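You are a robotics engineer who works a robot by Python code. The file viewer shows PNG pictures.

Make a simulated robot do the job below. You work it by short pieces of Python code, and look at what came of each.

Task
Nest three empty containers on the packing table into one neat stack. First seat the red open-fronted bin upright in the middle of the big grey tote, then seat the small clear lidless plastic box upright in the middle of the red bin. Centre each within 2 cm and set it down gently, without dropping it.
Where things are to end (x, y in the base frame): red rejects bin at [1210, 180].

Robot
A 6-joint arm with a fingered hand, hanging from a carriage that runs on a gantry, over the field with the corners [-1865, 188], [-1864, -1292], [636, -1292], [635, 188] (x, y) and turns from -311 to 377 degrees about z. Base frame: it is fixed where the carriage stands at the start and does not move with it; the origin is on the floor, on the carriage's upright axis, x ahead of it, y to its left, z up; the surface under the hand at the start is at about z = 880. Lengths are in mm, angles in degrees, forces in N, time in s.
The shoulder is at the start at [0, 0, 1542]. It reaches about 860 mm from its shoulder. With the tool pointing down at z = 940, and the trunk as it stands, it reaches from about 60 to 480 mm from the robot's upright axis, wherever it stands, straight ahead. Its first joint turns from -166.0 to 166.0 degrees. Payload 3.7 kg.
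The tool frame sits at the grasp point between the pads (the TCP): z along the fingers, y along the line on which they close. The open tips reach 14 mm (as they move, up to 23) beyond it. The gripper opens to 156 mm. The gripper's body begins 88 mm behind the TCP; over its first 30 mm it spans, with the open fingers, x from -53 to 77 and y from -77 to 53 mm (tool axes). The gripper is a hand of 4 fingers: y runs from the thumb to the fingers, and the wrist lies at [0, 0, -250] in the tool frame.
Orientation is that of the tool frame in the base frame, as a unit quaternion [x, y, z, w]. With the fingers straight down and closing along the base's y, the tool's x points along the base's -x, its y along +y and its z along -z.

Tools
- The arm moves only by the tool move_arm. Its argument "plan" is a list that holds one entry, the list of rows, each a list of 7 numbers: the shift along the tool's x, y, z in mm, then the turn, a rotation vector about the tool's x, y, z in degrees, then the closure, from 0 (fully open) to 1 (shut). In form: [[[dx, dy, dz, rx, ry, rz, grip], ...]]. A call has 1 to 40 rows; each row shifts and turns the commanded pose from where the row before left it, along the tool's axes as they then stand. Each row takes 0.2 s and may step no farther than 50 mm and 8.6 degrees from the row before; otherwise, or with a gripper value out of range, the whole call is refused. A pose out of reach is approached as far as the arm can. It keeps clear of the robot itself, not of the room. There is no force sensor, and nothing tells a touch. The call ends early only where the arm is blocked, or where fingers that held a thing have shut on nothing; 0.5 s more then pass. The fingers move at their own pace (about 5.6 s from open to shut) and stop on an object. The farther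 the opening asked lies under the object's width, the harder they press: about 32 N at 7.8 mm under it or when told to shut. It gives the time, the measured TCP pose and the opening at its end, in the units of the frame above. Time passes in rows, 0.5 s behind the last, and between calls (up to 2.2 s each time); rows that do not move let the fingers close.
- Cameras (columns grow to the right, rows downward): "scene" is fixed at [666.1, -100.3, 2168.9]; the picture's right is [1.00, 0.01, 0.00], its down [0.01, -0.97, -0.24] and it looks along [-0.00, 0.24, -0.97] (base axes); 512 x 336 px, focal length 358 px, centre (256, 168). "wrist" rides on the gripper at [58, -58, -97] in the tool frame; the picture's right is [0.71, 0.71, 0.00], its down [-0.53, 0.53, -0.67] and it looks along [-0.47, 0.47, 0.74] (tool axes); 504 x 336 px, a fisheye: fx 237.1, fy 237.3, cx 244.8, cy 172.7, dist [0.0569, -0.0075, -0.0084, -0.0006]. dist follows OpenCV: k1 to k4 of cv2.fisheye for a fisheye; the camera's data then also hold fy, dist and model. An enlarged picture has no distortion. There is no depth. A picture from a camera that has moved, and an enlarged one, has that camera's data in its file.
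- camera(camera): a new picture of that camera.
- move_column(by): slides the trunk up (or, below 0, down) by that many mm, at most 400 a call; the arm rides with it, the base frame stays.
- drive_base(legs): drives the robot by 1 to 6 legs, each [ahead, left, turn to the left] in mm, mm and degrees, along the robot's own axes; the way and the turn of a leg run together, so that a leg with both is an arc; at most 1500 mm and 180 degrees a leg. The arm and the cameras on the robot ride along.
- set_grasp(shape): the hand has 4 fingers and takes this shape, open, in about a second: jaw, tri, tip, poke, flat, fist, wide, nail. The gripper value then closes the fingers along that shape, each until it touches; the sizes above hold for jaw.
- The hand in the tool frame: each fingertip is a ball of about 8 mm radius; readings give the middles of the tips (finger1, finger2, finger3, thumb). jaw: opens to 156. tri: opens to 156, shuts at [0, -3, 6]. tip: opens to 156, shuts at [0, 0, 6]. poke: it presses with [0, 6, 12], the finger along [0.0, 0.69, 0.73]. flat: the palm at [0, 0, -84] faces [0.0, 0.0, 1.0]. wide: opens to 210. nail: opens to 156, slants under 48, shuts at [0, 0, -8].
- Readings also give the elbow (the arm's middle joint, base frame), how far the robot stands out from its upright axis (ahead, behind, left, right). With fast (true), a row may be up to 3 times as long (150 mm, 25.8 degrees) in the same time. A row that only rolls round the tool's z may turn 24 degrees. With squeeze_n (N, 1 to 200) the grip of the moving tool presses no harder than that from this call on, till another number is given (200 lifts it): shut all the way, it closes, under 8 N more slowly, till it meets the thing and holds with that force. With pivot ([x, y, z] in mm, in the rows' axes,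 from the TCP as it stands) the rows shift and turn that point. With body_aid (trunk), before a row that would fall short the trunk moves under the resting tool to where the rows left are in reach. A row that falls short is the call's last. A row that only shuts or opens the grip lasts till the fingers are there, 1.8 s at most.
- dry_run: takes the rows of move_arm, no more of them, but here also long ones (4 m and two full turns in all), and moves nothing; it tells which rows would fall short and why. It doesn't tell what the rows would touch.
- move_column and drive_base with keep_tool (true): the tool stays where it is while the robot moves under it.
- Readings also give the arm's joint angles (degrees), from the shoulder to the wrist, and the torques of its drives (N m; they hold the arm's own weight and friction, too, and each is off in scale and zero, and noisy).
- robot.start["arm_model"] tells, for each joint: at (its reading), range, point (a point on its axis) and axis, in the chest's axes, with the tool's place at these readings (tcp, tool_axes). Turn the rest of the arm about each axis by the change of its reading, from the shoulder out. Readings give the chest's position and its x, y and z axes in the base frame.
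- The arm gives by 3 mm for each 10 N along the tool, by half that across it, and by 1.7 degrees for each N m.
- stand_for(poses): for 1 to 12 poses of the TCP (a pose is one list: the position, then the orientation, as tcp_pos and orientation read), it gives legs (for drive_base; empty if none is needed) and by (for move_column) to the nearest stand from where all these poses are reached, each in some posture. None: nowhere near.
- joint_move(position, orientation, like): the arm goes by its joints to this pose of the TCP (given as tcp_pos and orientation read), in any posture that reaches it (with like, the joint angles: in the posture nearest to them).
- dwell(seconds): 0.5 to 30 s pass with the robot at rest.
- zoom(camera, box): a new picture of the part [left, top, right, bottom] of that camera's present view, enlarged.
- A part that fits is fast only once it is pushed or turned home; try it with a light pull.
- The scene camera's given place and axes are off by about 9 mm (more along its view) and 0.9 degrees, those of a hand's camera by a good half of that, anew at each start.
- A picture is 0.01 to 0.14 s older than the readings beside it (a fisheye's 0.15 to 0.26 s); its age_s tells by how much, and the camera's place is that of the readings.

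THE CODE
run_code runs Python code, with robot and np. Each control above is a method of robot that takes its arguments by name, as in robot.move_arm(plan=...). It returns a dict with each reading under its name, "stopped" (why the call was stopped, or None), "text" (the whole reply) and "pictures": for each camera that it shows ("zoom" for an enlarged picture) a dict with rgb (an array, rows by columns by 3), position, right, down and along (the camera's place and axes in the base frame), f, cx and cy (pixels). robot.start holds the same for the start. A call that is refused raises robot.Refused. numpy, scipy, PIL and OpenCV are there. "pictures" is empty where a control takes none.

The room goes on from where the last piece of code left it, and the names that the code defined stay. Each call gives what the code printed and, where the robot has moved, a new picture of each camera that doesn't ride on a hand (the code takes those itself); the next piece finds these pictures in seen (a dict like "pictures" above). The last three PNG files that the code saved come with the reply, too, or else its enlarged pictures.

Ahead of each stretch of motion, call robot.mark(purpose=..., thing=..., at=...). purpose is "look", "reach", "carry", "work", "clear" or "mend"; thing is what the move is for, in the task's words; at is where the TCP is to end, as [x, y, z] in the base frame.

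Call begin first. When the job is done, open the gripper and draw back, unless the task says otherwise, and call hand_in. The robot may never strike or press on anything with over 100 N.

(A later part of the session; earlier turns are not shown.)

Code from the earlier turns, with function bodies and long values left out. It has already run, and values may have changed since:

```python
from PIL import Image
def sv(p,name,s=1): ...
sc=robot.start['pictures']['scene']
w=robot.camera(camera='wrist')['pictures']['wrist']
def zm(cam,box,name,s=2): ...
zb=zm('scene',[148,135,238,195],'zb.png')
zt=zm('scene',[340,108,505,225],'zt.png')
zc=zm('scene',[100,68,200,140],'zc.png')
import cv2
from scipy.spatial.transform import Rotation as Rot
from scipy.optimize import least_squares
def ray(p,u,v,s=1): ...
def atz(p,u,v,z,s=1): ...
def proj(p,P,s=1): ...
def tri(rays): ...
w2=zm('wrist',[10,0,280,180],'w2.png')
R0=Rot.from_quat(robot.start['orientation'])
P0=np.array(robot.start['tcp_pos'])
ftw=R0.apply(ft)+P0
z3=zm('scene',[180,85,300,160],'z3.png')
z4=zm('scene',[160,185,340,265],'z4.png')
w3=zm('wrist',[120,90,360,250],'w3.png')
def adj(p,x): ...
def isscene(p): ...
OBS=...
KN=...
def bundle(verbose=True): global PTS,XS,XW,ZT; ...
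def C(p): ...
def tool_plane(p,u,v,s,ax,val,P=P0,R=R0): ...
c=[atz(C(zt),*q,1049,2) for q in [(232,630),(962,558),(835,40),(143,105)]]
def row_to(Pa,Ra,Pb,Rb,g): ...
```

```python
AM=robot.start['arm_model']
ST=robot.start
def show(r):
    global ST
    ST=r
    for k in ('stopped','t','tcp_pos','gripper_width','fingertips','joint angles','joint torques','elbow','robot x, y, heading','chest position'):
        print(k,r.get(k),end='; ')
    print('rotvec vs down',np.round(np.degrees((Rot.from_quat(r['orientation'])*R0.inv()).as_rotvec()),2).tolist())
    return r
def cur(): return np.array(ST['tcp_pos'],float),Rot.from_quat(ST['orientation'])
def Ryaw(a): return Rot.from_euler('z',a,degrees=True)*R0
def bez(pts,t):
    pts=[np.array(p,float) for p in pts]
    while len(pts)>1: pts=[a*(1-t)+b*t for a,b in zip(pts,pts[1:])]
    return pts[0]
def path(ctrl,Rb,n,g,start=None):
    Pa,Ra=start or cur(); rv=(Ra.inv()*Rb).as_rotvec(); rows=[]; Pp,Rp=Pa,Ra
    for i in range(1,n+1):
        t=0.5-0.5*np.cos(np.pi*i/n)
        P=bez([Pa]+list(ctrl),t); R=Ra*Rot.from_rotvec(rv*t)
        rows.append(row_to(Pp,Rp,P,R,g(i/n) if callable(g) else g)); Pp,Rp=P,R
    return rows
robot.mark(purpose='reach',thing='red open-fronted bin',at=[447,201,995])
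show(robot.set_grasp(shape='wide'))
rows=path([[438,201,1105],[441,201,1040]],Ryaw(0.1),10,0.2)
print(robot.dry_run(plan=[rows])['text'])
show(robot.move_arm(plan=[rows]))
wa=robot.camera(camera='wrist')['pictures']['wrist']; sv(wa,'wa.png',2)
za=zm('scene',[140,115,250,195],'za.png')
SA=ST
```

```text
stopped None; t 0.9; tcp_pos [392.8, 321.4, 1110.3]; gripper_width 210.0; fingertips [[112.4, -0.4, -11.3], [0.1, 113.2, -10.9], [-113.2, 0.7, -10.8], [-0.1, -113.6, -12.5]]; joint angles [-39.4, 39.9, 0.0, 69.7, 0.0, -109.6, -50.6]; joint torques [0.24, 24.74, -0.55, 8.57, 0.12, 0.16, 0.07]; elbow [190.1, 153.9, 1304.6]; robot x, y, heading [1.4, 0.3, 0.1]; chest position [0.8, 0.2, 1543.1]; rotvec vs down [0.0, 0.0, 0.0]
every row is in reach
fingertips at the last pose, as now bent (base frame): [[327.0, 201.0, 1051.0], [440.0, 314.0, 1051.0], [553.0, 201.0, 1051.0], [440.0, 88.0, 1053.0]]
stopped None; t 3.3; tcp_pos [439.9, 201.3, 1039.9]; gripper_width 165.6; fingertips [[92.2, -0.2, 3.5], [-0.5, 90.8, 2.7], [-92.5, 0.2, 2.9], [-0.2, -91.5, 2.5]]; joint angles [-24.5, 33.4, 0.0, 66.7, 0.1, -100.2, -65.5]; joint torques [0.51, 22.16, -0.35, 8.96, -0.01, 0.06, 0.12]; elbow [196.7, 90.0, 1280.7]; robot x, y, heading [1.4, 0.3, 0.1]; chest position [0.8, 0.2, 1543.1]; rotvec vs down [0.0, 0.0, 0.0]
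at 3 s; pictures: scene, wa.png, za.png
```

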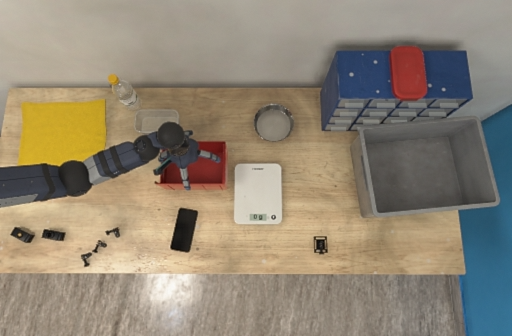

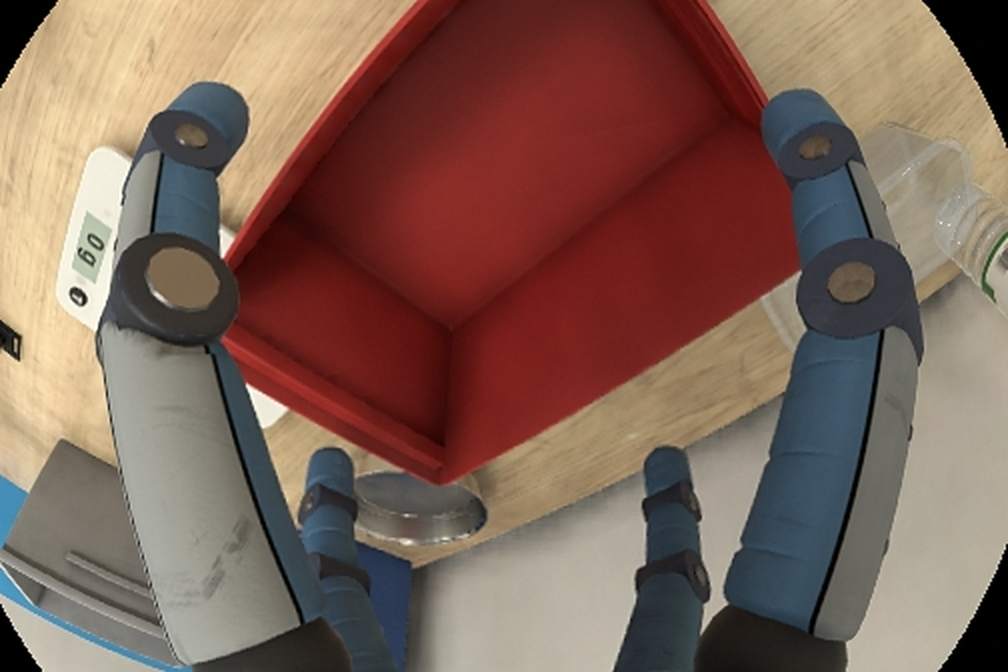

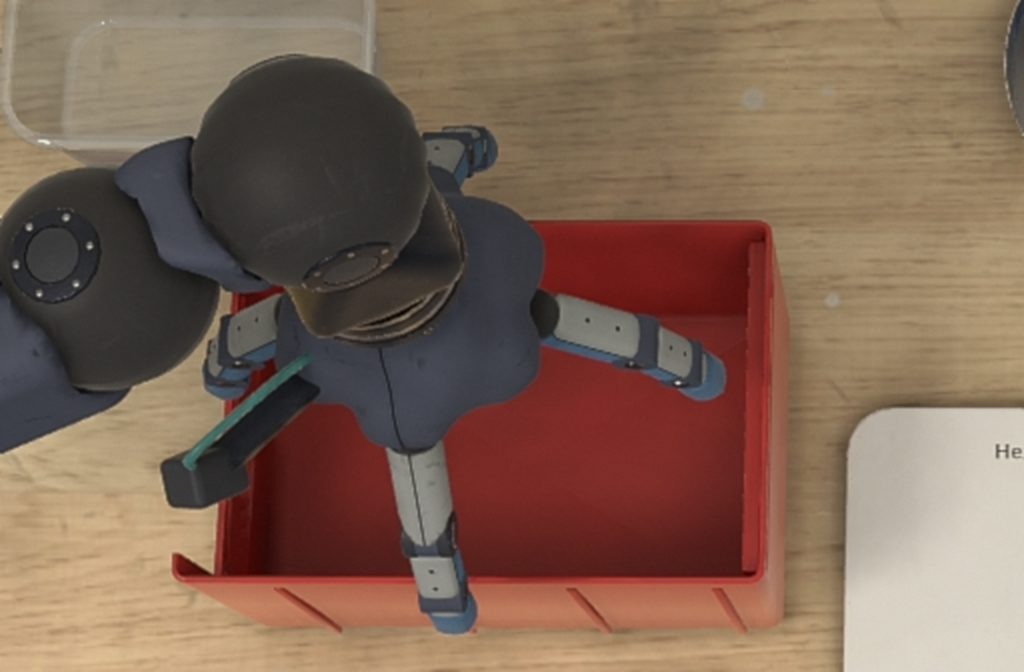

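```python
print('back +y corner',tri([ray(C(wa),443,484,2),ray(C(zb),876,74,2)]))
for h in (1000,1003,1006):
    print(h,'+y',[atz(C(wa),*q,h,2) for q in [(798,273),(620,381),(450,481)]],[atz(C(w2),*q,h,2)[1].round(1) for q in [(975,578),(850,730),(705,905)]])
    print(h,'-y',[atz(C(wa),*q,h,2) for q in [(414,1),(320,122),(225,258)]],[atz(C(w2),*q,h,2)[1].round(1) for q in [(453,5),(412,335),(367,720)]])
print('floor corner',atz(C(wa),451,328,882,2),atz(C(wa),730,117,882,2),atz(C(wa),285,210,882,2))
zbox=zm('scene',[102,70,192,140],'zbox.png')
wz=zm('wrist',[100,0,420,260],'wz.png')
```

```text
back +y corner (array([ 555.3,  275.6, 1003.9]), [1.0, 1.0])
1000 +y [array([ 360.1,  284. , 1000. ]), array([ 445.5,  280.5, 1000. ]), array([ 555.2,  281.4, 1000. ])] [np.float64(278.2), np.float64(278.6), np.float64(278.9)]
1000 -y [array([ 399.3,  127.8, 1000. ]), array([ 443.2,  129.4, 1000. ]), array([ 507.7,  128.7, 1000. ])] [np.float64(125.4), np.float64(125.3), np.float64(125.9)]
1003 +y [array([ 360.6,  280.9, 1003. ]), array([ 444.1,  277.4, 1003. ]), array([ 551.4,  278.3, 1003. ])] [np.float64(277.9), np.float64(278.3), np.float64(278.6)]
1003 -y [array([ 399. ,  128.1, 1003. ]), array([ 441.9,  129.7, 1003. ]), array([ 505. ,  128.9, 1003. ])] [np.float64(127.4), np.float64(127.3), np.float64(127.9)]
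1006 +y [array([ 361.1,  277.7, 1006. ]), array([ 442.7,  274.3, 1006. ]), array([ 547.6,  275.1, 1006. ])] [np.float64(277.6), np.float64(278.0), np.float64(278.3)]
1006 -y [array([ 398.6,  128.3, 1006. ]), array([ 440.6,  129.9, 1006. ]), array([ 502.3,  129.1, 1006. ])] [np.float64(129.3), np.float64(129.2), np.float64(129.8)]
floor corner [553.  271.7 882. ] [329.  275.8 882. ] [555.  135.2 882. ]
at 3 s; pictures: zbox.png, wz.png
```

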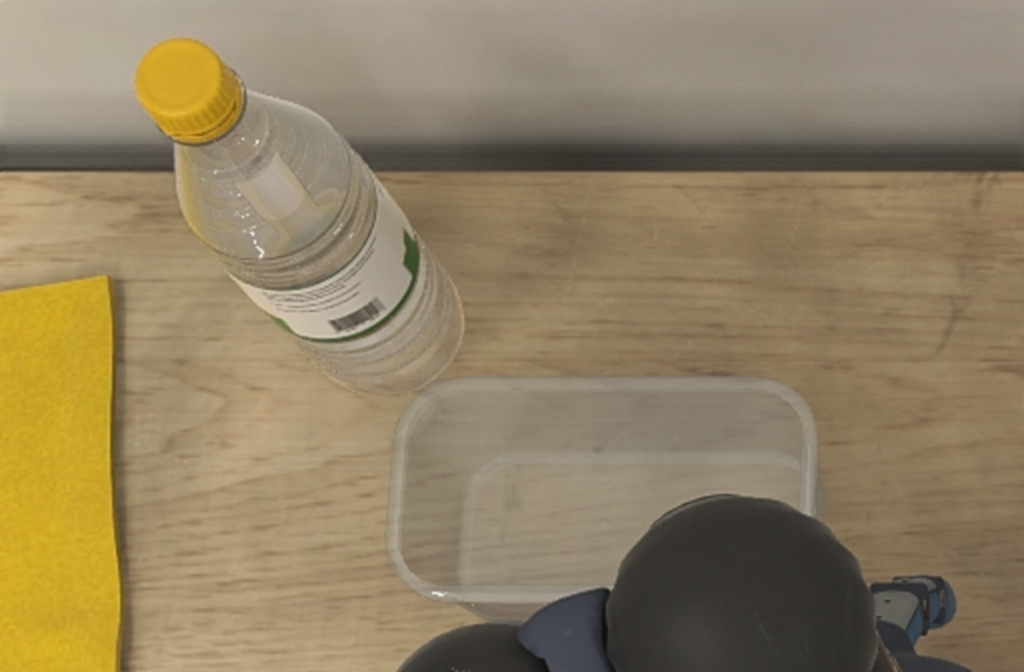

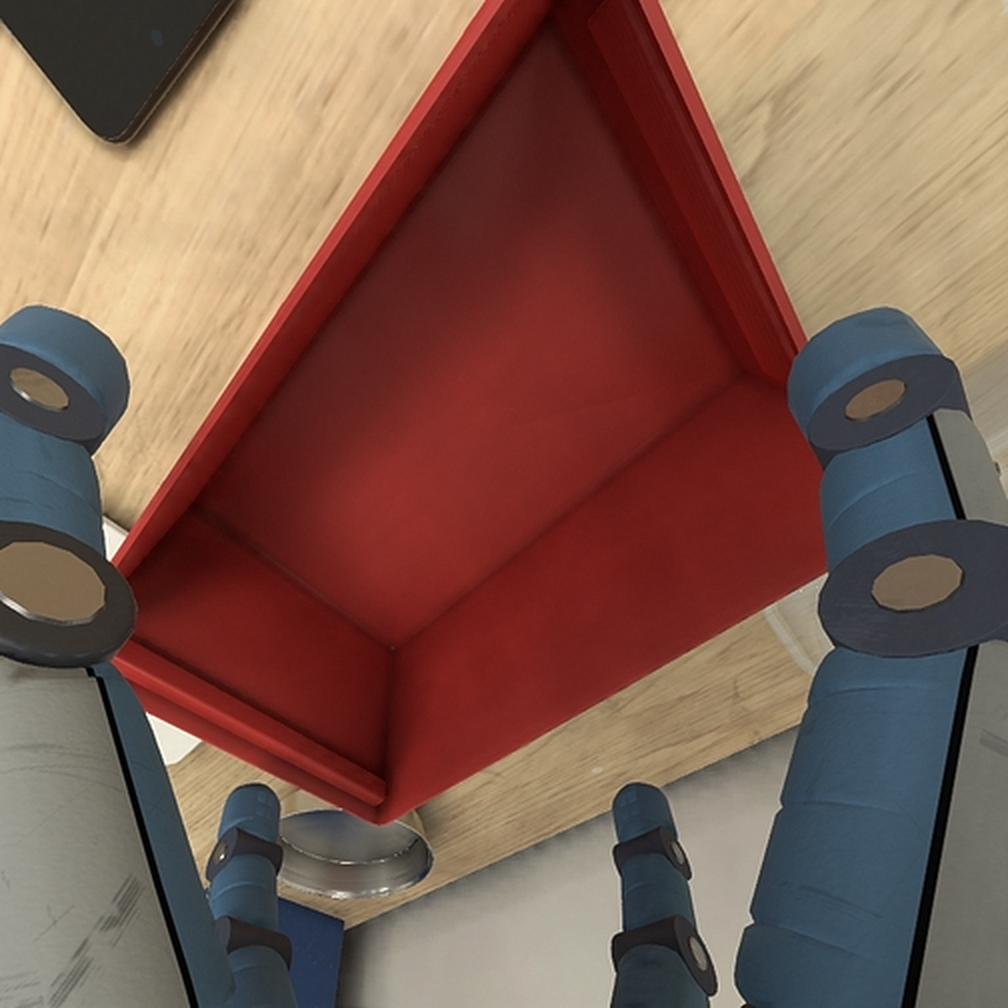

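```python
robot.mark(purpose='reach',thing='red open-fronted bin',at=[447,202,995])
rows=path([[441,202,1005],[447,202,995]],Ryaw(0.0),6,lambda t:0.2 if t<0.5 else 0.215)
rows+=[[0,0,0,0,0,0,0.33]]*2
show(robot.move_arm(plan=[rows],squeeze_n=18))
wb=robot.camera(camera='wrist')['pictures']['wrist']; sv(wb,'wb.png',2)
zb2=zm('scene',[140,115,250,195],'zb2.png'); SB=ST
```

```text
stopped None; t 6.2; tcp_pos [446.2, 201.2, 996.5]; gripper_width 122.0; fingertips [[53.9, 1.0, 9.5], [-0.3, 80.1, 6.7], [-53.7, 0.0, 8.9], [-0.2, -85.0, 4.1]]; joint angles [-24.9, 35.7, 0.0, 52.9, 3.8, -89.0, -68.9]; joint torques [-0.24, 23.54, -0.56, 7.7, -0.01, 0.42, 0.05]; elbow [207.1, 93.5, 1287.1]; robot x, y, heading [1.4, 0.3, 0.1]; chest position [0.9, 0.0, 1543.1]; rotvec vs down [-0.23, 0.34, -0.11]
at 6 s; pictures: scene, wb.png, zb2.png
```

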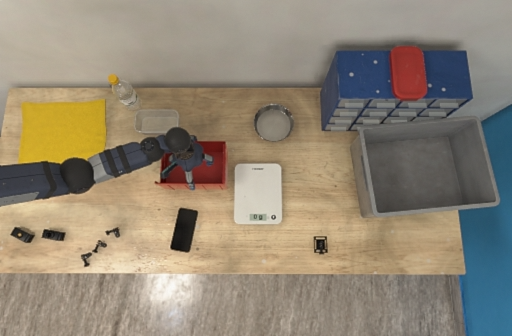

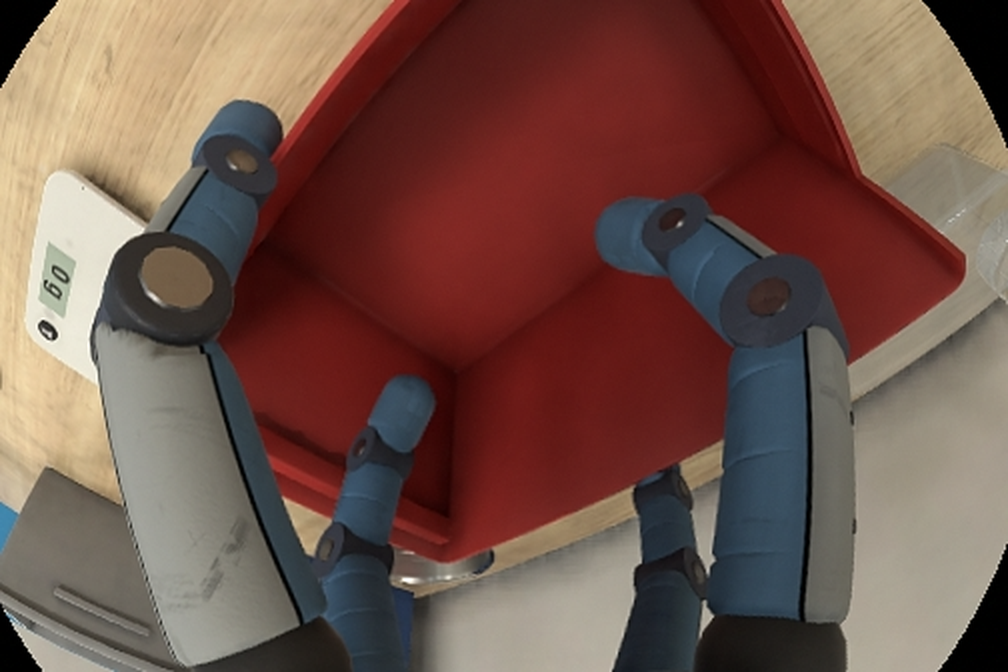

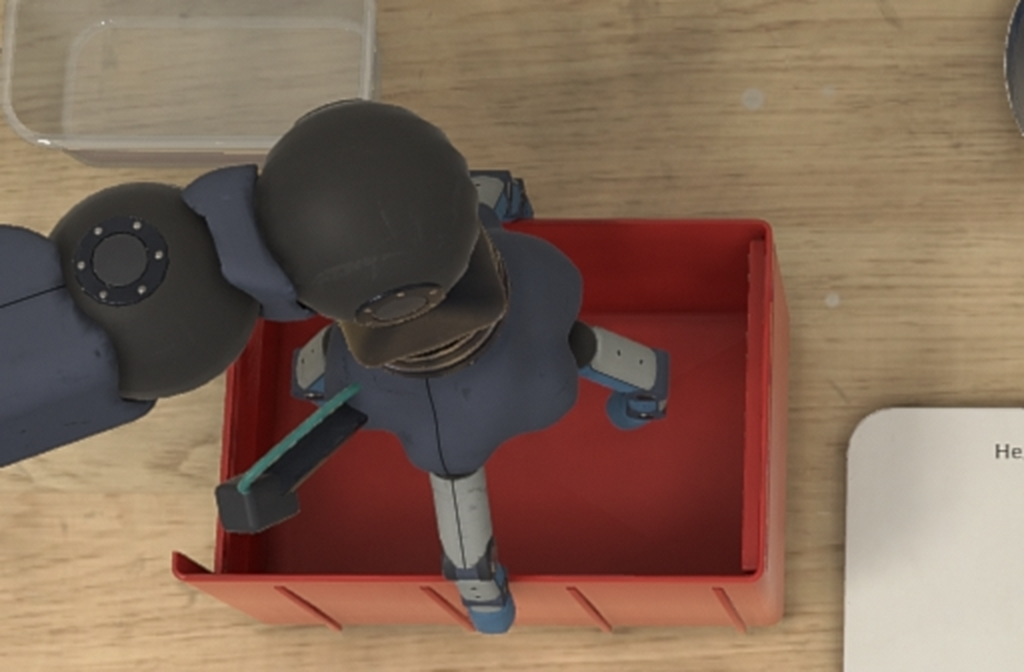

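```python
robot.mark(purpose='carry',thing='red open-fronted bin',at=[1217,184,999])
rows=path([[447,201,1020],[452,199,1045]],Ryaw(0.0),6,0.33)
show(robot.move_arm(plan=[rows]))
wc=robot.camera(camera='wrist')['pictures']['wrist']; sv(wc,'wc.png',2)
zc2=zm('scene',[140,115,250,195],'zc2.png'); SC=ST
```

```text
stopped None; t 7.7; tcp_pos [452.8, 199.8, 1042.5]; gripper_width 139.5; fingertips [[79.3, -0.3, 7.3], [-0.1, 77.9, 5.7], [-78.3, 0.2, 6.8], [-0.1, -78.2, 5.6]]; joint angles [-23.7, 35.7, 0.0, 63.1, 0.0, -98.8, -66.3]; joint torques [0.49, 23.18, -0.48, 8.2, 0.24, 0.15, 0.04]; elbow [209.3, 88.7, 1288.4]; robot x, y, heading [1.4, 0.3, 0.1]; chest position [0.8, 0.2, 1543.1]; rotvec vs down [-0.11, 0.0, 0.0]
at 8 s; pictures: scene, wc.png, zc2.png
```

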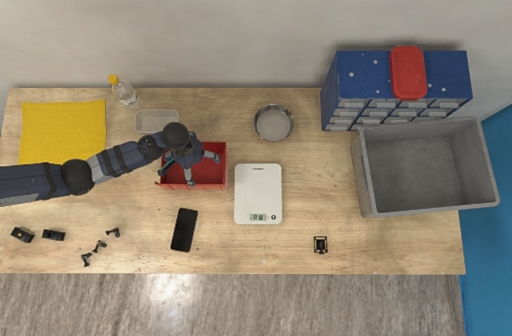

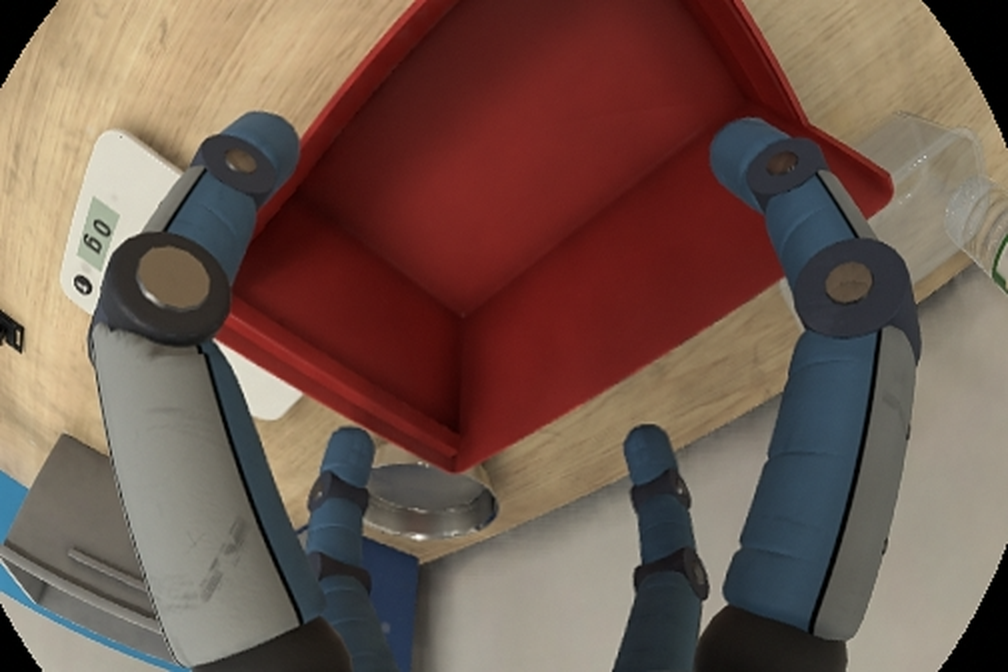

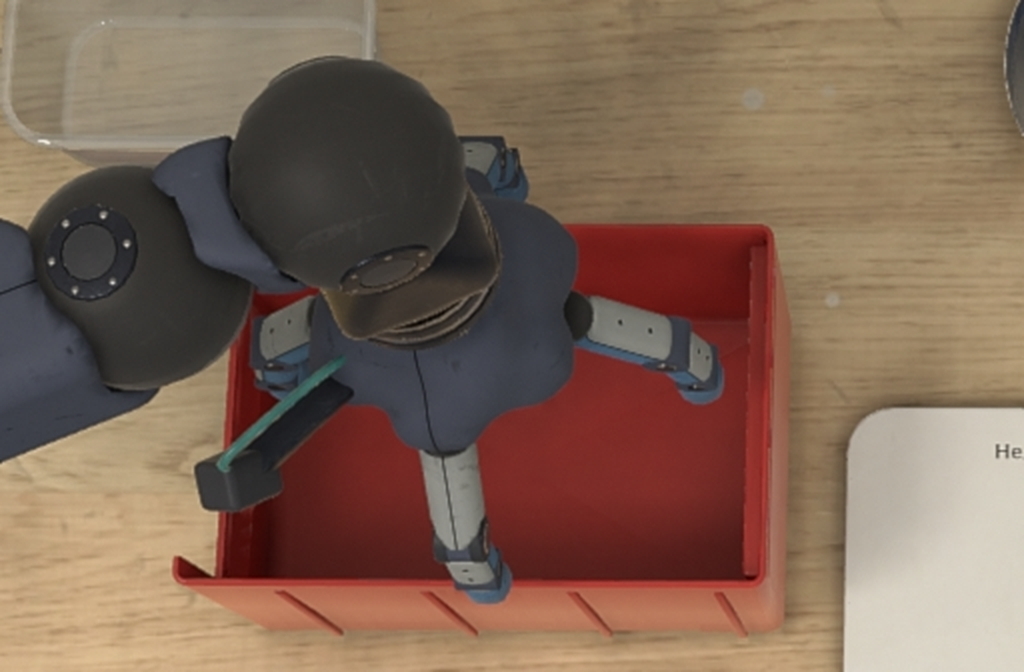

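```python
robot.mark(purpose='mend',thing='red open-fronted bin',at=[447,199.5,989])
rows=path([[441,199.5,1038],[441,199.5,1020],[446.5,199.5,989]],Ryaw(0.0),10,0.19)
rows+=[[0,0,0,0,0,0,1.0]]*3
r=show(robot.move_arm(plan=[rows],squeeze_n=30)); print(r['text'])
wd=robot.camera(camera='wrist')['pictures']['wrist']; sv(wd,'wd.png',2)
zd2=zm('scene',[140,115,250,195],'zd2.png'); SD=ST
```

```text
stopped None; t 16.8; tcp_pos [447.5, 199.7, 989.4]; gripper_width 97.2; fingertips [[12.8, 0.2, 7.9], [0.0, 85.2, 6.3], [-13.3, -0.3, 7.5], [0.7, -92.0, 3.3]]; joint angles [-23.0, 34.8, 0.0, 53.1, -6.5, -87.3, -60.5]; joint torques [0.08, 23.47, -0.54, 8.48, 0.04, 0.26, 0.06]; elbow [202.1, 85.1, 1286.4]; robot x, y, heading [1.4, 0.3, 0.1]; chest position [0.8, 0.1, 1543.6]; rotvec vs down [0.46, -0.46, 0.0]
t: 16.8
tcp_pos: [447.5, 199.7, 989.4]
orientation: [0.0, 1.0, 0.004, 0.004]
gripper_width: 97.2
shape: wide
fingertips: [[12.8, 0.2, 7.9], [0.0, 85.2, 6.3], [-13.3, -0.3, 7.5], [0.7, -92.0, 3.3]]
joint angles: [-23.0, 34.8, 0.0, 53.1, -6.5, -87.3, -60.5]
joint torques: [0.08, 23.47, -0.54, 8.48, 0.04, 0.26, 0.06]
elbow: [202.1, 85.1, 1286.4]
joints allow a turn about the tool's z of: [240.0, -120.0]
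trunk travel left (down, up): [-609.0, 70.0]
robot x, y, heading: [1.4, 0.3, 0.1]
stands out: [503.0, 94.0, 294.0, 94.0]
chest position: [0.8, 0.1, 1543.6]
chest axes: [[1.0, 0.0, 0.0], [0.0, 1.0, -0.0001], [0.0, 0.0001, 1.0]]
at 17 s; pictures: scene, wd.png, zd2.png
```

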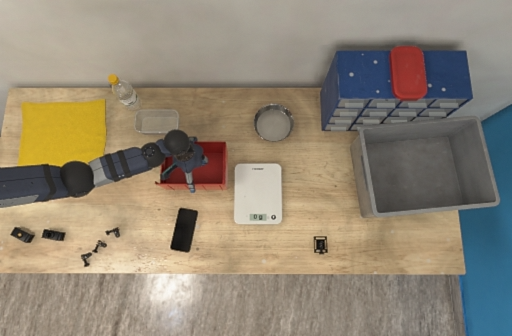

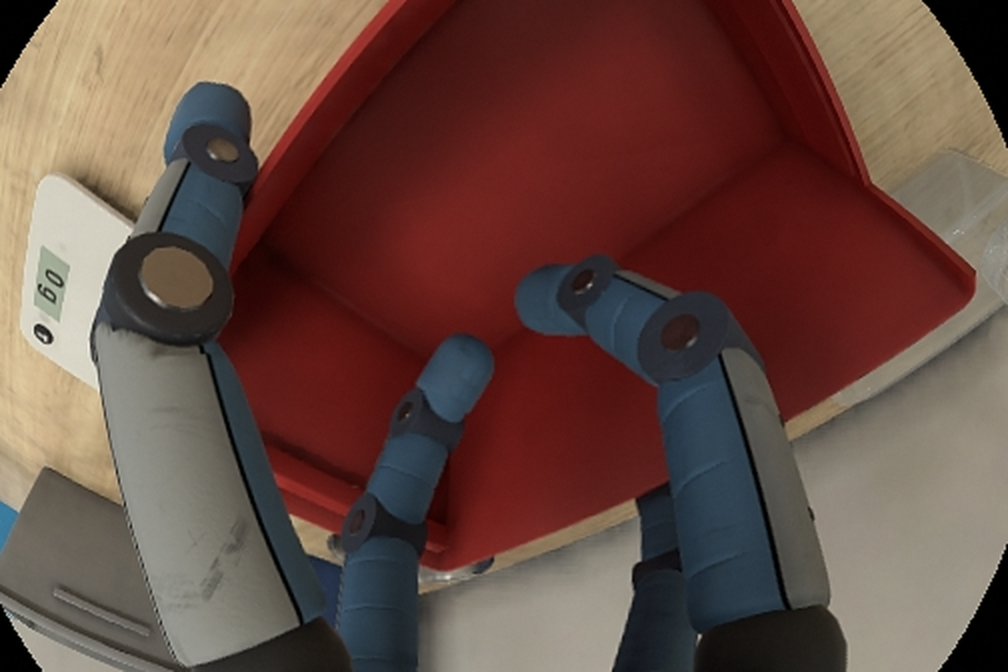

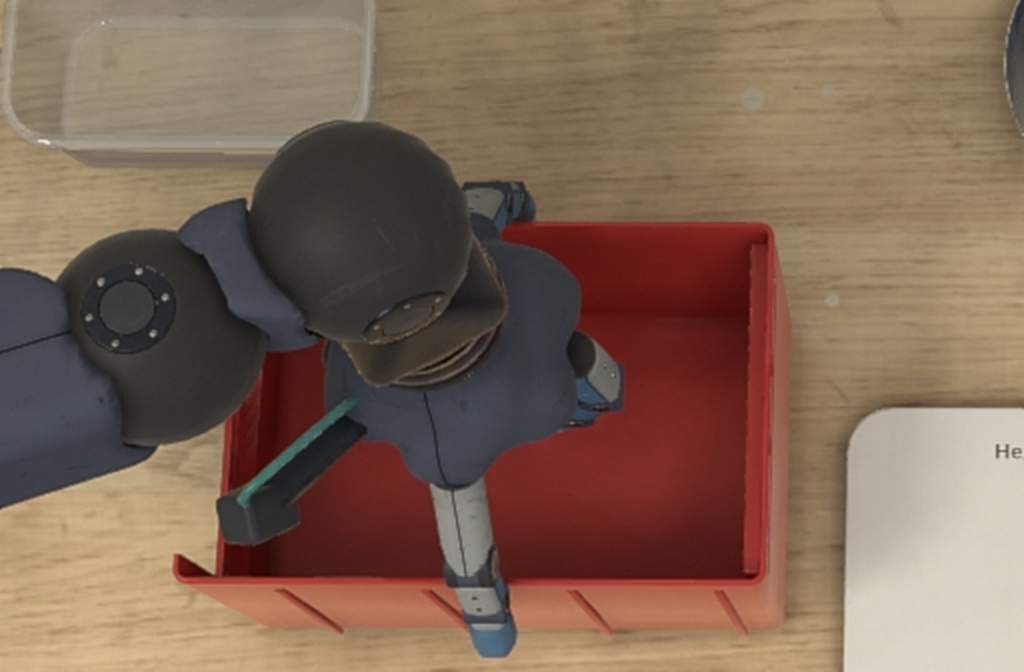

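```python
a1=zm('wrist',[60,20,190,150],'a1.png')
a2=zm('wrist',[290,215,370,295],'a2.png')
a3=zm('scene',[170,130,220,197],'a3.png')
r=robot.camera(camera='wrist'); print(r['text'])
for nm,p,S,q in (('a',wa,SA,[(191,135),(183,279)]),('b',wb,SB,[(241,161),(177,279)]),('c',wc,SC,[(240,160),(174,279)]),('d',wd,SD,[(222,150),(177,279)])):
    P=np.array(S['tcp_pos']);R=Rot.from_quat(S['orientation'])
    print(nm,[tool_plane(p,*k,2,0,11,P,R) for k in q],S['fingertips'][3])
    rim=np.array([[P[0]-11,126,1003.5],[P[0],126,1003.5]]); print(proj(C(p),rim,2))
```

```text
taken
a [array([ 11. , -83.5, -27.6]), array([ 11. , -68.7, -53.9])] [-0.2, -91.5, 2.5]
[[335.9  80.2]
 [313.4 109.6]]
b [array([ 11. , -75.8, -23.3]), array([ 11. , -70.8, -52.5])] [-0.2, -85.0, 4.1]
[[279.6 132.1]
 [252.9 172.5]]
c [array([ 11. , -75.4, -24.5]), array([ 11. , -70.5, -54.2])] [-0.1, -78.2, 5.6]
[[344.7  83. ]
 [322.2 111.8]]
d [array([ 11. , -78.1, -24.4]), array([ 11. , -69.4, -53.2])] [0.7, -92.0, 3.3]
[[265.2 146.5]
 [238.6 188.6]]
at 17 s; pictures: a1.png, a2.png, a3.png
```

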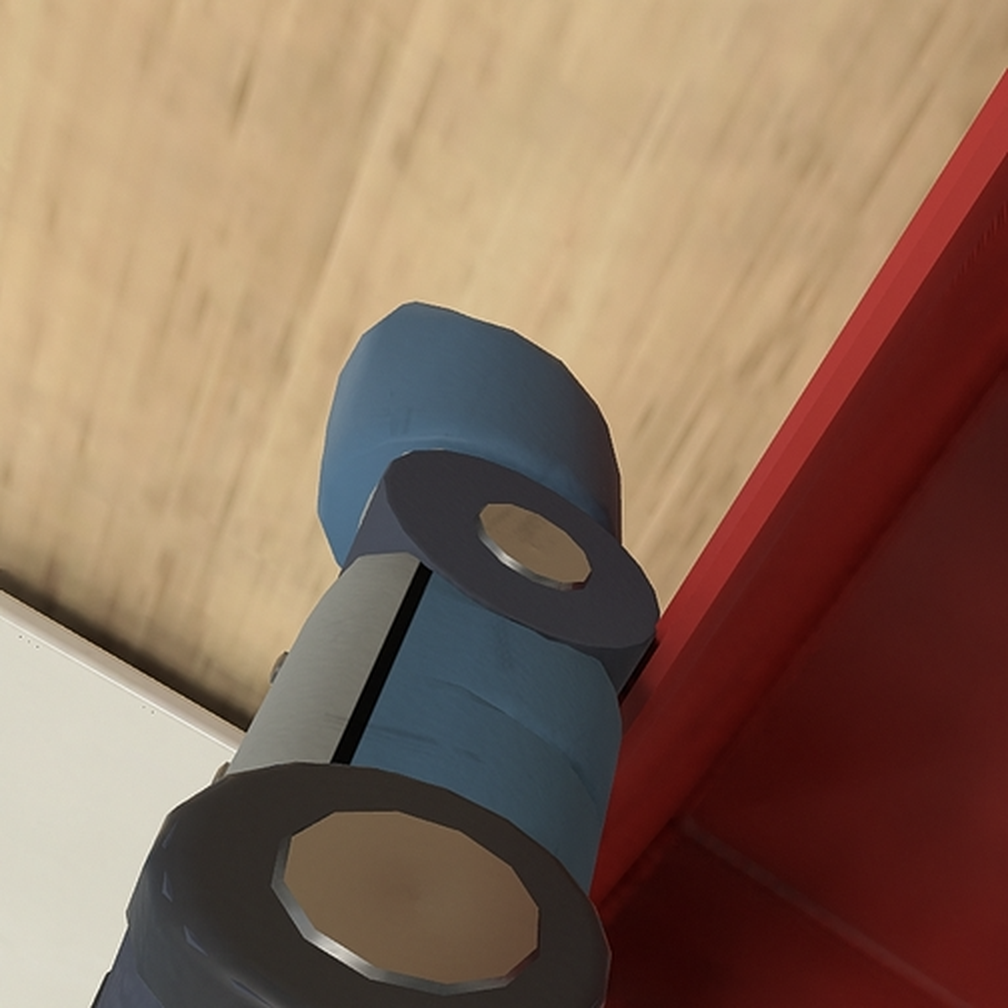

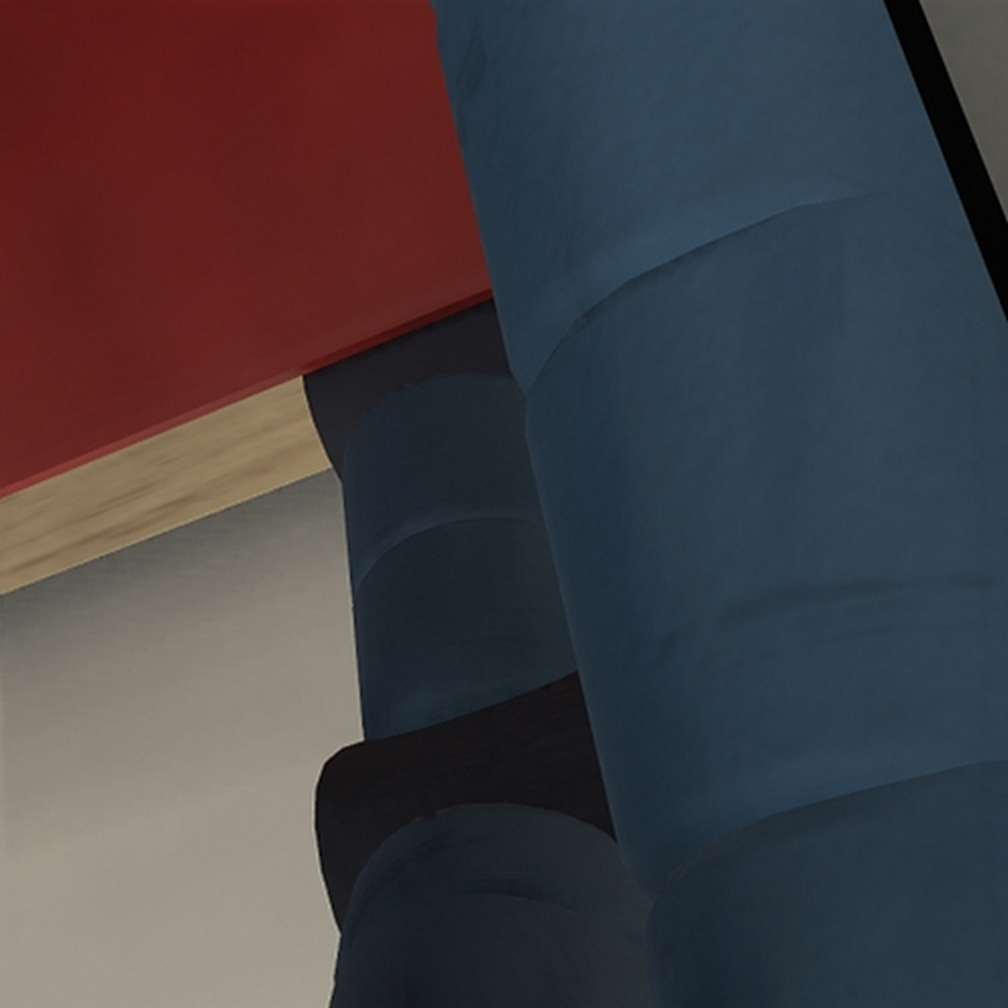

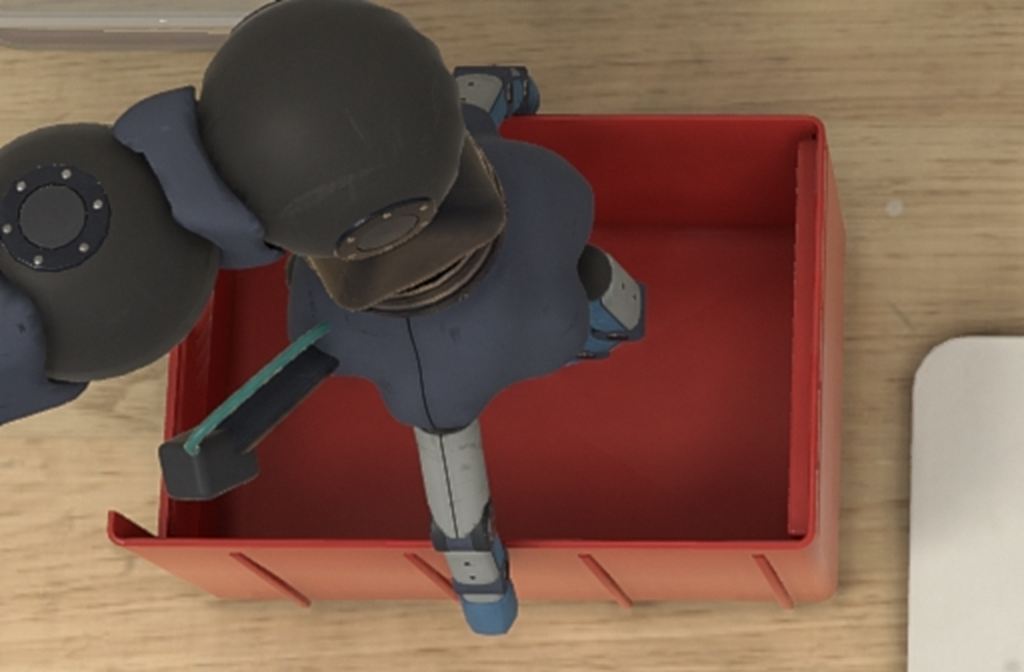

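```python
robot.mark(purpose='carry',thing='red open-fronted bin',at=[1217,184,993])
rows=[[0,0,-d,0,0,0,1.0] for d in (1,2,3,4,4,3,1)]
r=show(robot.move_arm(plan=[rows]))
we=robot.camera(camera='wrist')['pictures']['wrist']; sv(we,'we.png',2)
ze2=zm('scene',[140,115,250,195],'ze2.png'); SE=ST
```

```text
stopped None; t 19.0; tcp_pos [446.0, 198.3, 1007.1]; gripper_width 81.6; fingertips [[5.4, 0.0, 3.9], [-0.5, 85.2, 4.6], [-5.4, -0.1, 4.5], [-0.5, -77.1, 4.7]]; joint angles [-19.0, 36.8, 0.0, 53.3, -34.8, -89.5, -36.2]; joint torques [0.51, 26.82, -0.62, 8.97, 0.14, 0.2, 0.01]; elbow [220.5, 73.7, 1294.1]; robot x, y, heading [1.4, 0.3, 0.1]; chest position [0.8, -1.9, 1542.1]; rotvec vs down [0.46, -0.46, 0.0]
at 19 s; pictures: scene, we.png, ze2.png
```

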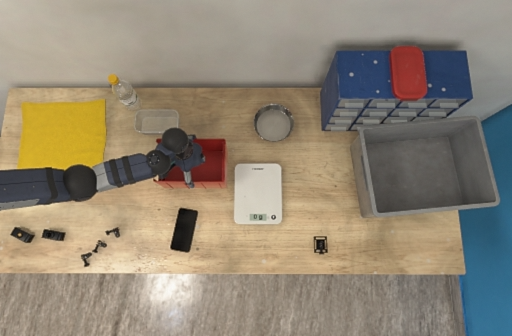

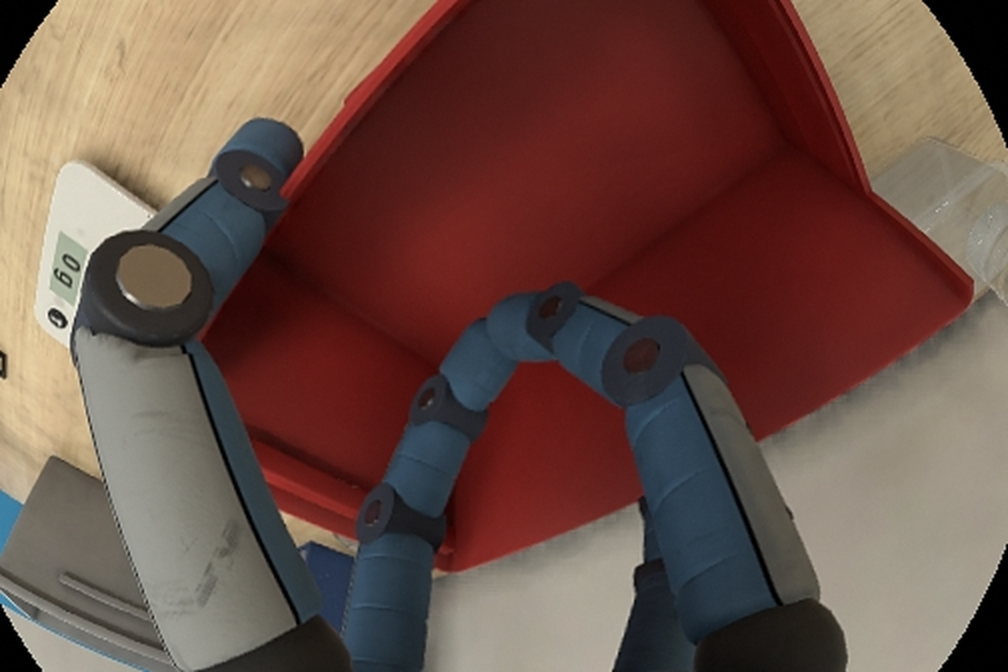

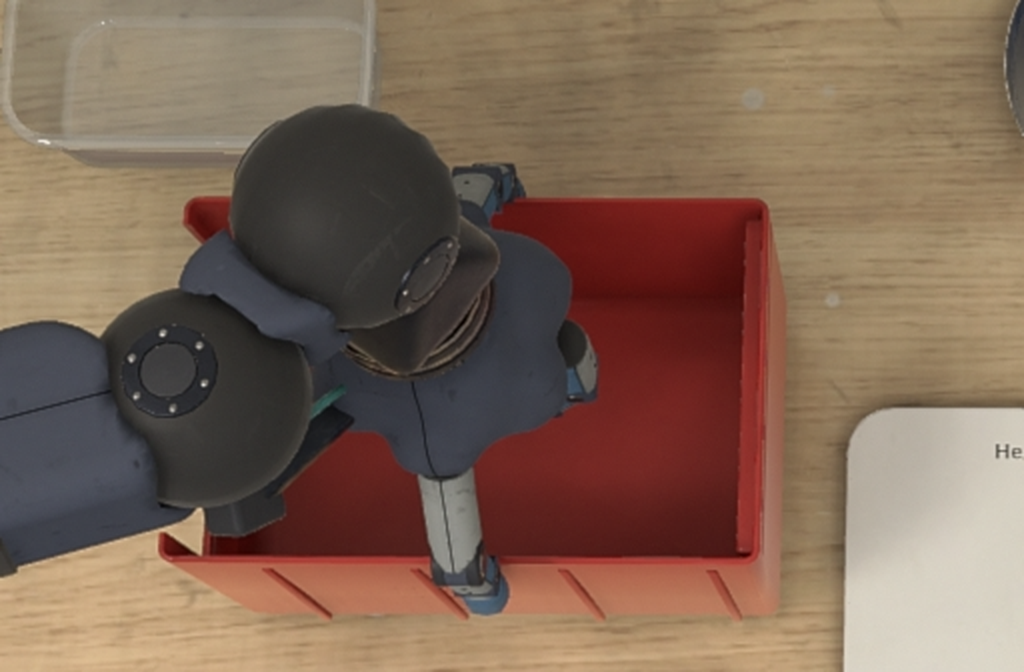

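```python
def apply_rows(P,R,rows):
    for r in rows:
        P=P+R.apply(r[:3]); R=R*Rot.from_rotvec(np.radians(r[3:6]))
    return P,R
def PR(S): return np.array(S['tcp_pos'],float),Rot.from_quat(S['orientation'])
hist=[path([[438,201,1105],[441,201,1040]],Ryaw(0.1),10,0.2,(np.array([392.8,321.4,1110.3]),R0)),
 path([[441,202,1005],[447,202,995]],Ryaw(0),6,0,PR(SA)),
 path([[447,201,1020],[452,199,1045]],Ryaw(0),6,0,PR(SB)),
 path([[441,199.5,1038],[441,199.5,1020],[446.5,199.5,989]],Ryaw(0),10,0,PR(SC)),
 [[0,0,-18,0,0,0,1]]]
CP,CR=P0.copy(),R0
for h_,S in zip(hist,(SA,SB,SC,SD,SE)):
    CP,CR=apply_rows(CP,CR,h_); print(CP,np.round(np.degrees((CR*R0.inv()).as_rotvec()),2).tolist(),S['tcp_pos'],S['orientation'])
def fk(q):
    P=np.array(AM['tcp']);R=Rot.from_matrix(np.array(AM['tool_axes']).T);E=np.array(AM['point'][3],float)
    for i in range(6,-1,-1):
        if i==2: continue
        Ri=Rot.from_rotvec(np.radians(q[i]-AM['at'][i])*np.array(AM['axis'][i]));c=np.array(AM['point'][i])
        P=c+Ri.apply(P-c);R=Ri*R
        if i<2:E=c+Ri.apply(E-c)
    return P,R,E
for S in (SA,SB,SC,SD,SE):
    P,R,E=fk(S['joint angles']);print(P+S['chest position'],np.round(np.degrees((R*R0.inv()).as_rotvec()),2).tolist())
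def ik_plane(rad,dz):
    f=lambda q:(fk([0,q[0],0,q[1],0,-q[0]-q[1],-90])[0]-[rad,0,dz])[[0,2]]
    o=least_squares(f,[55,45],bounds=([-66,13.5],[124,147]))
    return o.x.round(1),round(-o.x.sum(),1),round(o.cost,2),fk([0,o.x[0],0,o.x[1],0,0,0])[2]
for rad in (560,575,585,590):
    print(rad,[(dz,ik_plane(rad,dz)[1]) for dz in (-260,-280,-300,-330,-350,-370,-380,-400)])
# bin pose in hand
BINP={'backP':np.array([116,74,124.]),'floorBackP':np.array([112.5,69,3.]),'floorFrontP':np.array([-111.5,72,3.])}
def overlay(p,segs,name,s=2):
    im=np.array(Image.fromarray(p['rgb'].astype('uint8')).resize((p['rgb'].shape[1]*s,p['rgb'].shape[0]*s),Image.LANCZOS))
    for a,b in segs:
        pts=np.linspace(a,b,25); q=C(p)
        ok=(pts-q['position'])@q['along']>5
        for u,v in proj(q,pts,s)[ok]:
            if abs(u)<5000 and abs(v)<5000: cv2.circle(im,(int(round(u)),int(round(v))),1,(0,255,0),-1)
    Image.fromarray(im).save(name)
def rect(c,R,lx,ly,z):
    k=[np.array(c)+R.apply([a*lx/2,b*ly/2,z]) for a,b in((-1,-1),(1,-1),(1,1),(-1,1))]
    return [(k[i],k[(i+1)%4]) for i in range(4)]
# features defined from the second grasp's pictures (bin on the table), found again after the lift
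cD=np.array([441.3,200.6,879.2])
F=[(atz(C(wd),445,569,1003.5,2),we,(448,572)),(atz(C(wd),974,285,1003.5,2),we,(972,297)),(atz(C(wd),783,139,882,2),we,(786,147)),
   (atz(C(zd2),770,227,1003.5,2),ze2,(765,202)),(atz(C(zd2),766,583,1003.5,2),ze2,(758,561)),(atz(C(zd2),177,580,1003.5,2),ze2,(163,558)),(atz(C(zd2),746,633,881,2),ze2,(738,617)),(atz(C(zd2),340,632,881,2),ze2,(329,616))]
def fitpose(F,c0,x0=None):
    def res(x): return np.concatenate([proj(C(p),x[:3]+Rot.from_rotvec(np.radians(x[3:])).apply(P-c0),2)[0]-uv for P,p,uv in F])
    o=least_squares(res,np.r_[c0,0,0,0] if x0 is None else x0,loss='soft_l1',f_scale=2);print('pose',o.x,'res',o.fun);return o.x
xb=fitpose(F,cD)
```

```text
[ 440.9  201.  1039.9] [0.0, 0.0, 0.1] [439.9, 201.3, 1039.9] [0.0, 1.0, 0.0, 0.0]
[448.  201.7 995. ] [0.0, 0.0, 0.1] [446.2, 201.2, 996.5] [0.001, 1.0, -0.002, -0.003]
[ 453.5  199.3 1043.5] [0.23, -0.34, 0.21] [452.8, 199.8, 1042.5] [0.0, 1.0, -0.001, 0.0]
[447.5 199.3 990. ] [0.34, -0.34, 0.21] [447.5, 199.7, 989.4] [0.0, 1.0, 0.004, 0.004]
[ 447.4  199.2 1008. ] [0.34, -0.34, 0.21] [446.0, 198.3, 1007.1] [0.0, 1.0, 0.004, 0.004]
[ 440.5  200.6 1040.8] [-0.03, 0.1, -0.09]
[446.8 201.3 996.1] [-0.23, 0.34, 0.01]
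[ 453.4  198.9 1043.6] [-0.0, 0.0, 0.01]
[446.8 199.9 989.8] [0.51, -0.41, -0.0]
[ 446.4  197.  1006.4] [0.44, -0.39, 0.0]
560 [(-260, np.float64(-122.8)), (-280, np.float64(-120.6)), (-300, np.float64(-118.1)), (-330, np.float64(-114.1)), (-350, np.float64(-111.2)), (-370, np.float64(-108.0)), (-380, np.float64(-106.4)), (-400, np.float64(-102.8))]
575 [(-260, np.float64(-118.4)), (-280, np.float64(-116.1)), (-300, np.float64(-113.7)), (-330, np.float64(-109.6)), (-350, np.float64(-106.5)), (-370, np.float64(-103.1)), (-380, np.float64(-101.3)), (-400, np.float64(-97.3))]
585 [(-260, np.float64(-114.8)), (-280, np.float64(-112.6)), (-300, np.float64(-110.1)), (-330, np.float64(-105.8)), (-350, np.float64(-102.5)), (-370, np.float64(-98.8)), (-380, np.float64(-96.7)), (-400, np.float64(-91.6))]
590 [(-260, np.float64(-112.8)), (-280, np.float64(-110.6)), (-300, np.float64(-108.0)), (-330, np.float64(-103.6)), (-350, np.float64(-100.1)), (-370, np.float64(-95.9)), (-380, np.float64(-93.3)), (-400, np.float64(-85.2))]
pose [440.5 204.2 897.7  -0.5  -0.   -0.1] res [ 4.  -0.1 -0.   0.5 -1.   0.2 -0.5  0.5  1.4  1.1 -1.4  0.1  1.7  0.2
 -0.8 -0.5]
at 19 s; pictures: none, as the robot has not moved
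```

```python
def go(rows,**kw):
    global CP,CR
    t=robot.dry_run(plan=[rows])['text']
    if not t.startswith('every row'): print('NOT MOVED',t); return
    r=show(robot.move_arm(plan=[rows],**kw))
    CP,CR=apply_rows(CP,CR,rows); print('commanded',CP)
    return r
def j5s(rows):
    P,R=CP,CR;out=[];ch=np.array(ST['chest position'])
    for r in rows:
        P,R=apply_rows(P,R,[r]);d=P-ch;out.append(float(ik_plane(np.hypot(d[0],d[1]),d[2])[1]))
    return out
rows=path([[456,202.5,1011]],Ryaw(0.2),4,1.0,(CP,CR))
rows+=path([[460,203,1100],[565,170,1150],[585,40,1193]],Ryaw(5.9),18,1.0,apply_rows(CP,CR,rows))
js=j5s(rows);print(js)
if min(js)>-114:
    robot.mark(purpose='carry',thing='red open-fronted bin',at=[1217,178,993])
    go(rows)
    wf=robot.camera(camera='wrist')['pictures']['wrist']; sv(wf,'wf.png',2); SF=ST
    zf=zm('scene',[170,150,290,235],'zf.png')
    zbox=zm('scene',[102,70,192,140],'zbox.png')
```

```text
[-91.8, -91.4, -91.0, -90.8, -91.2, -92.5, -94.4, -96.6, -98.8, -100.8, -102.3, -103.3, -103.7, -103.6, -103.3, -102.8, -102.3, -102.1, -102.1, -102.2, -102.3, -102.4]
stopped None; t 23.9; tcp_pos [584.5, 40.2, 1192.7]; gripper_width 81.4; fingertips [[5.4, 0.0, 3.9], [-0.5, 85.2, 4.6], [-5.4, -0.1, 4.5], [0.0, -77.2, 3.8]]; joint angles [0.4, 73.0, 0.0, 17.1, -38.1, -90.3, -57.9]; joint torques [0.39, 33.27, -0.38, 9.97, 0.07, 0.05, 0.1]; elbow [335.4, 0.5, 1477.0]; robot x, y, heading [1.4, 0.3, 0.1]; chest position [0.7, -1.8, 1542.1]; rotvec vs down [-0.23, 0.23, 5.62]
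commanded [ 585.   40. 1193.]
at 24 s; pictures: scene, wf.png, zf.png, zbox.png
```

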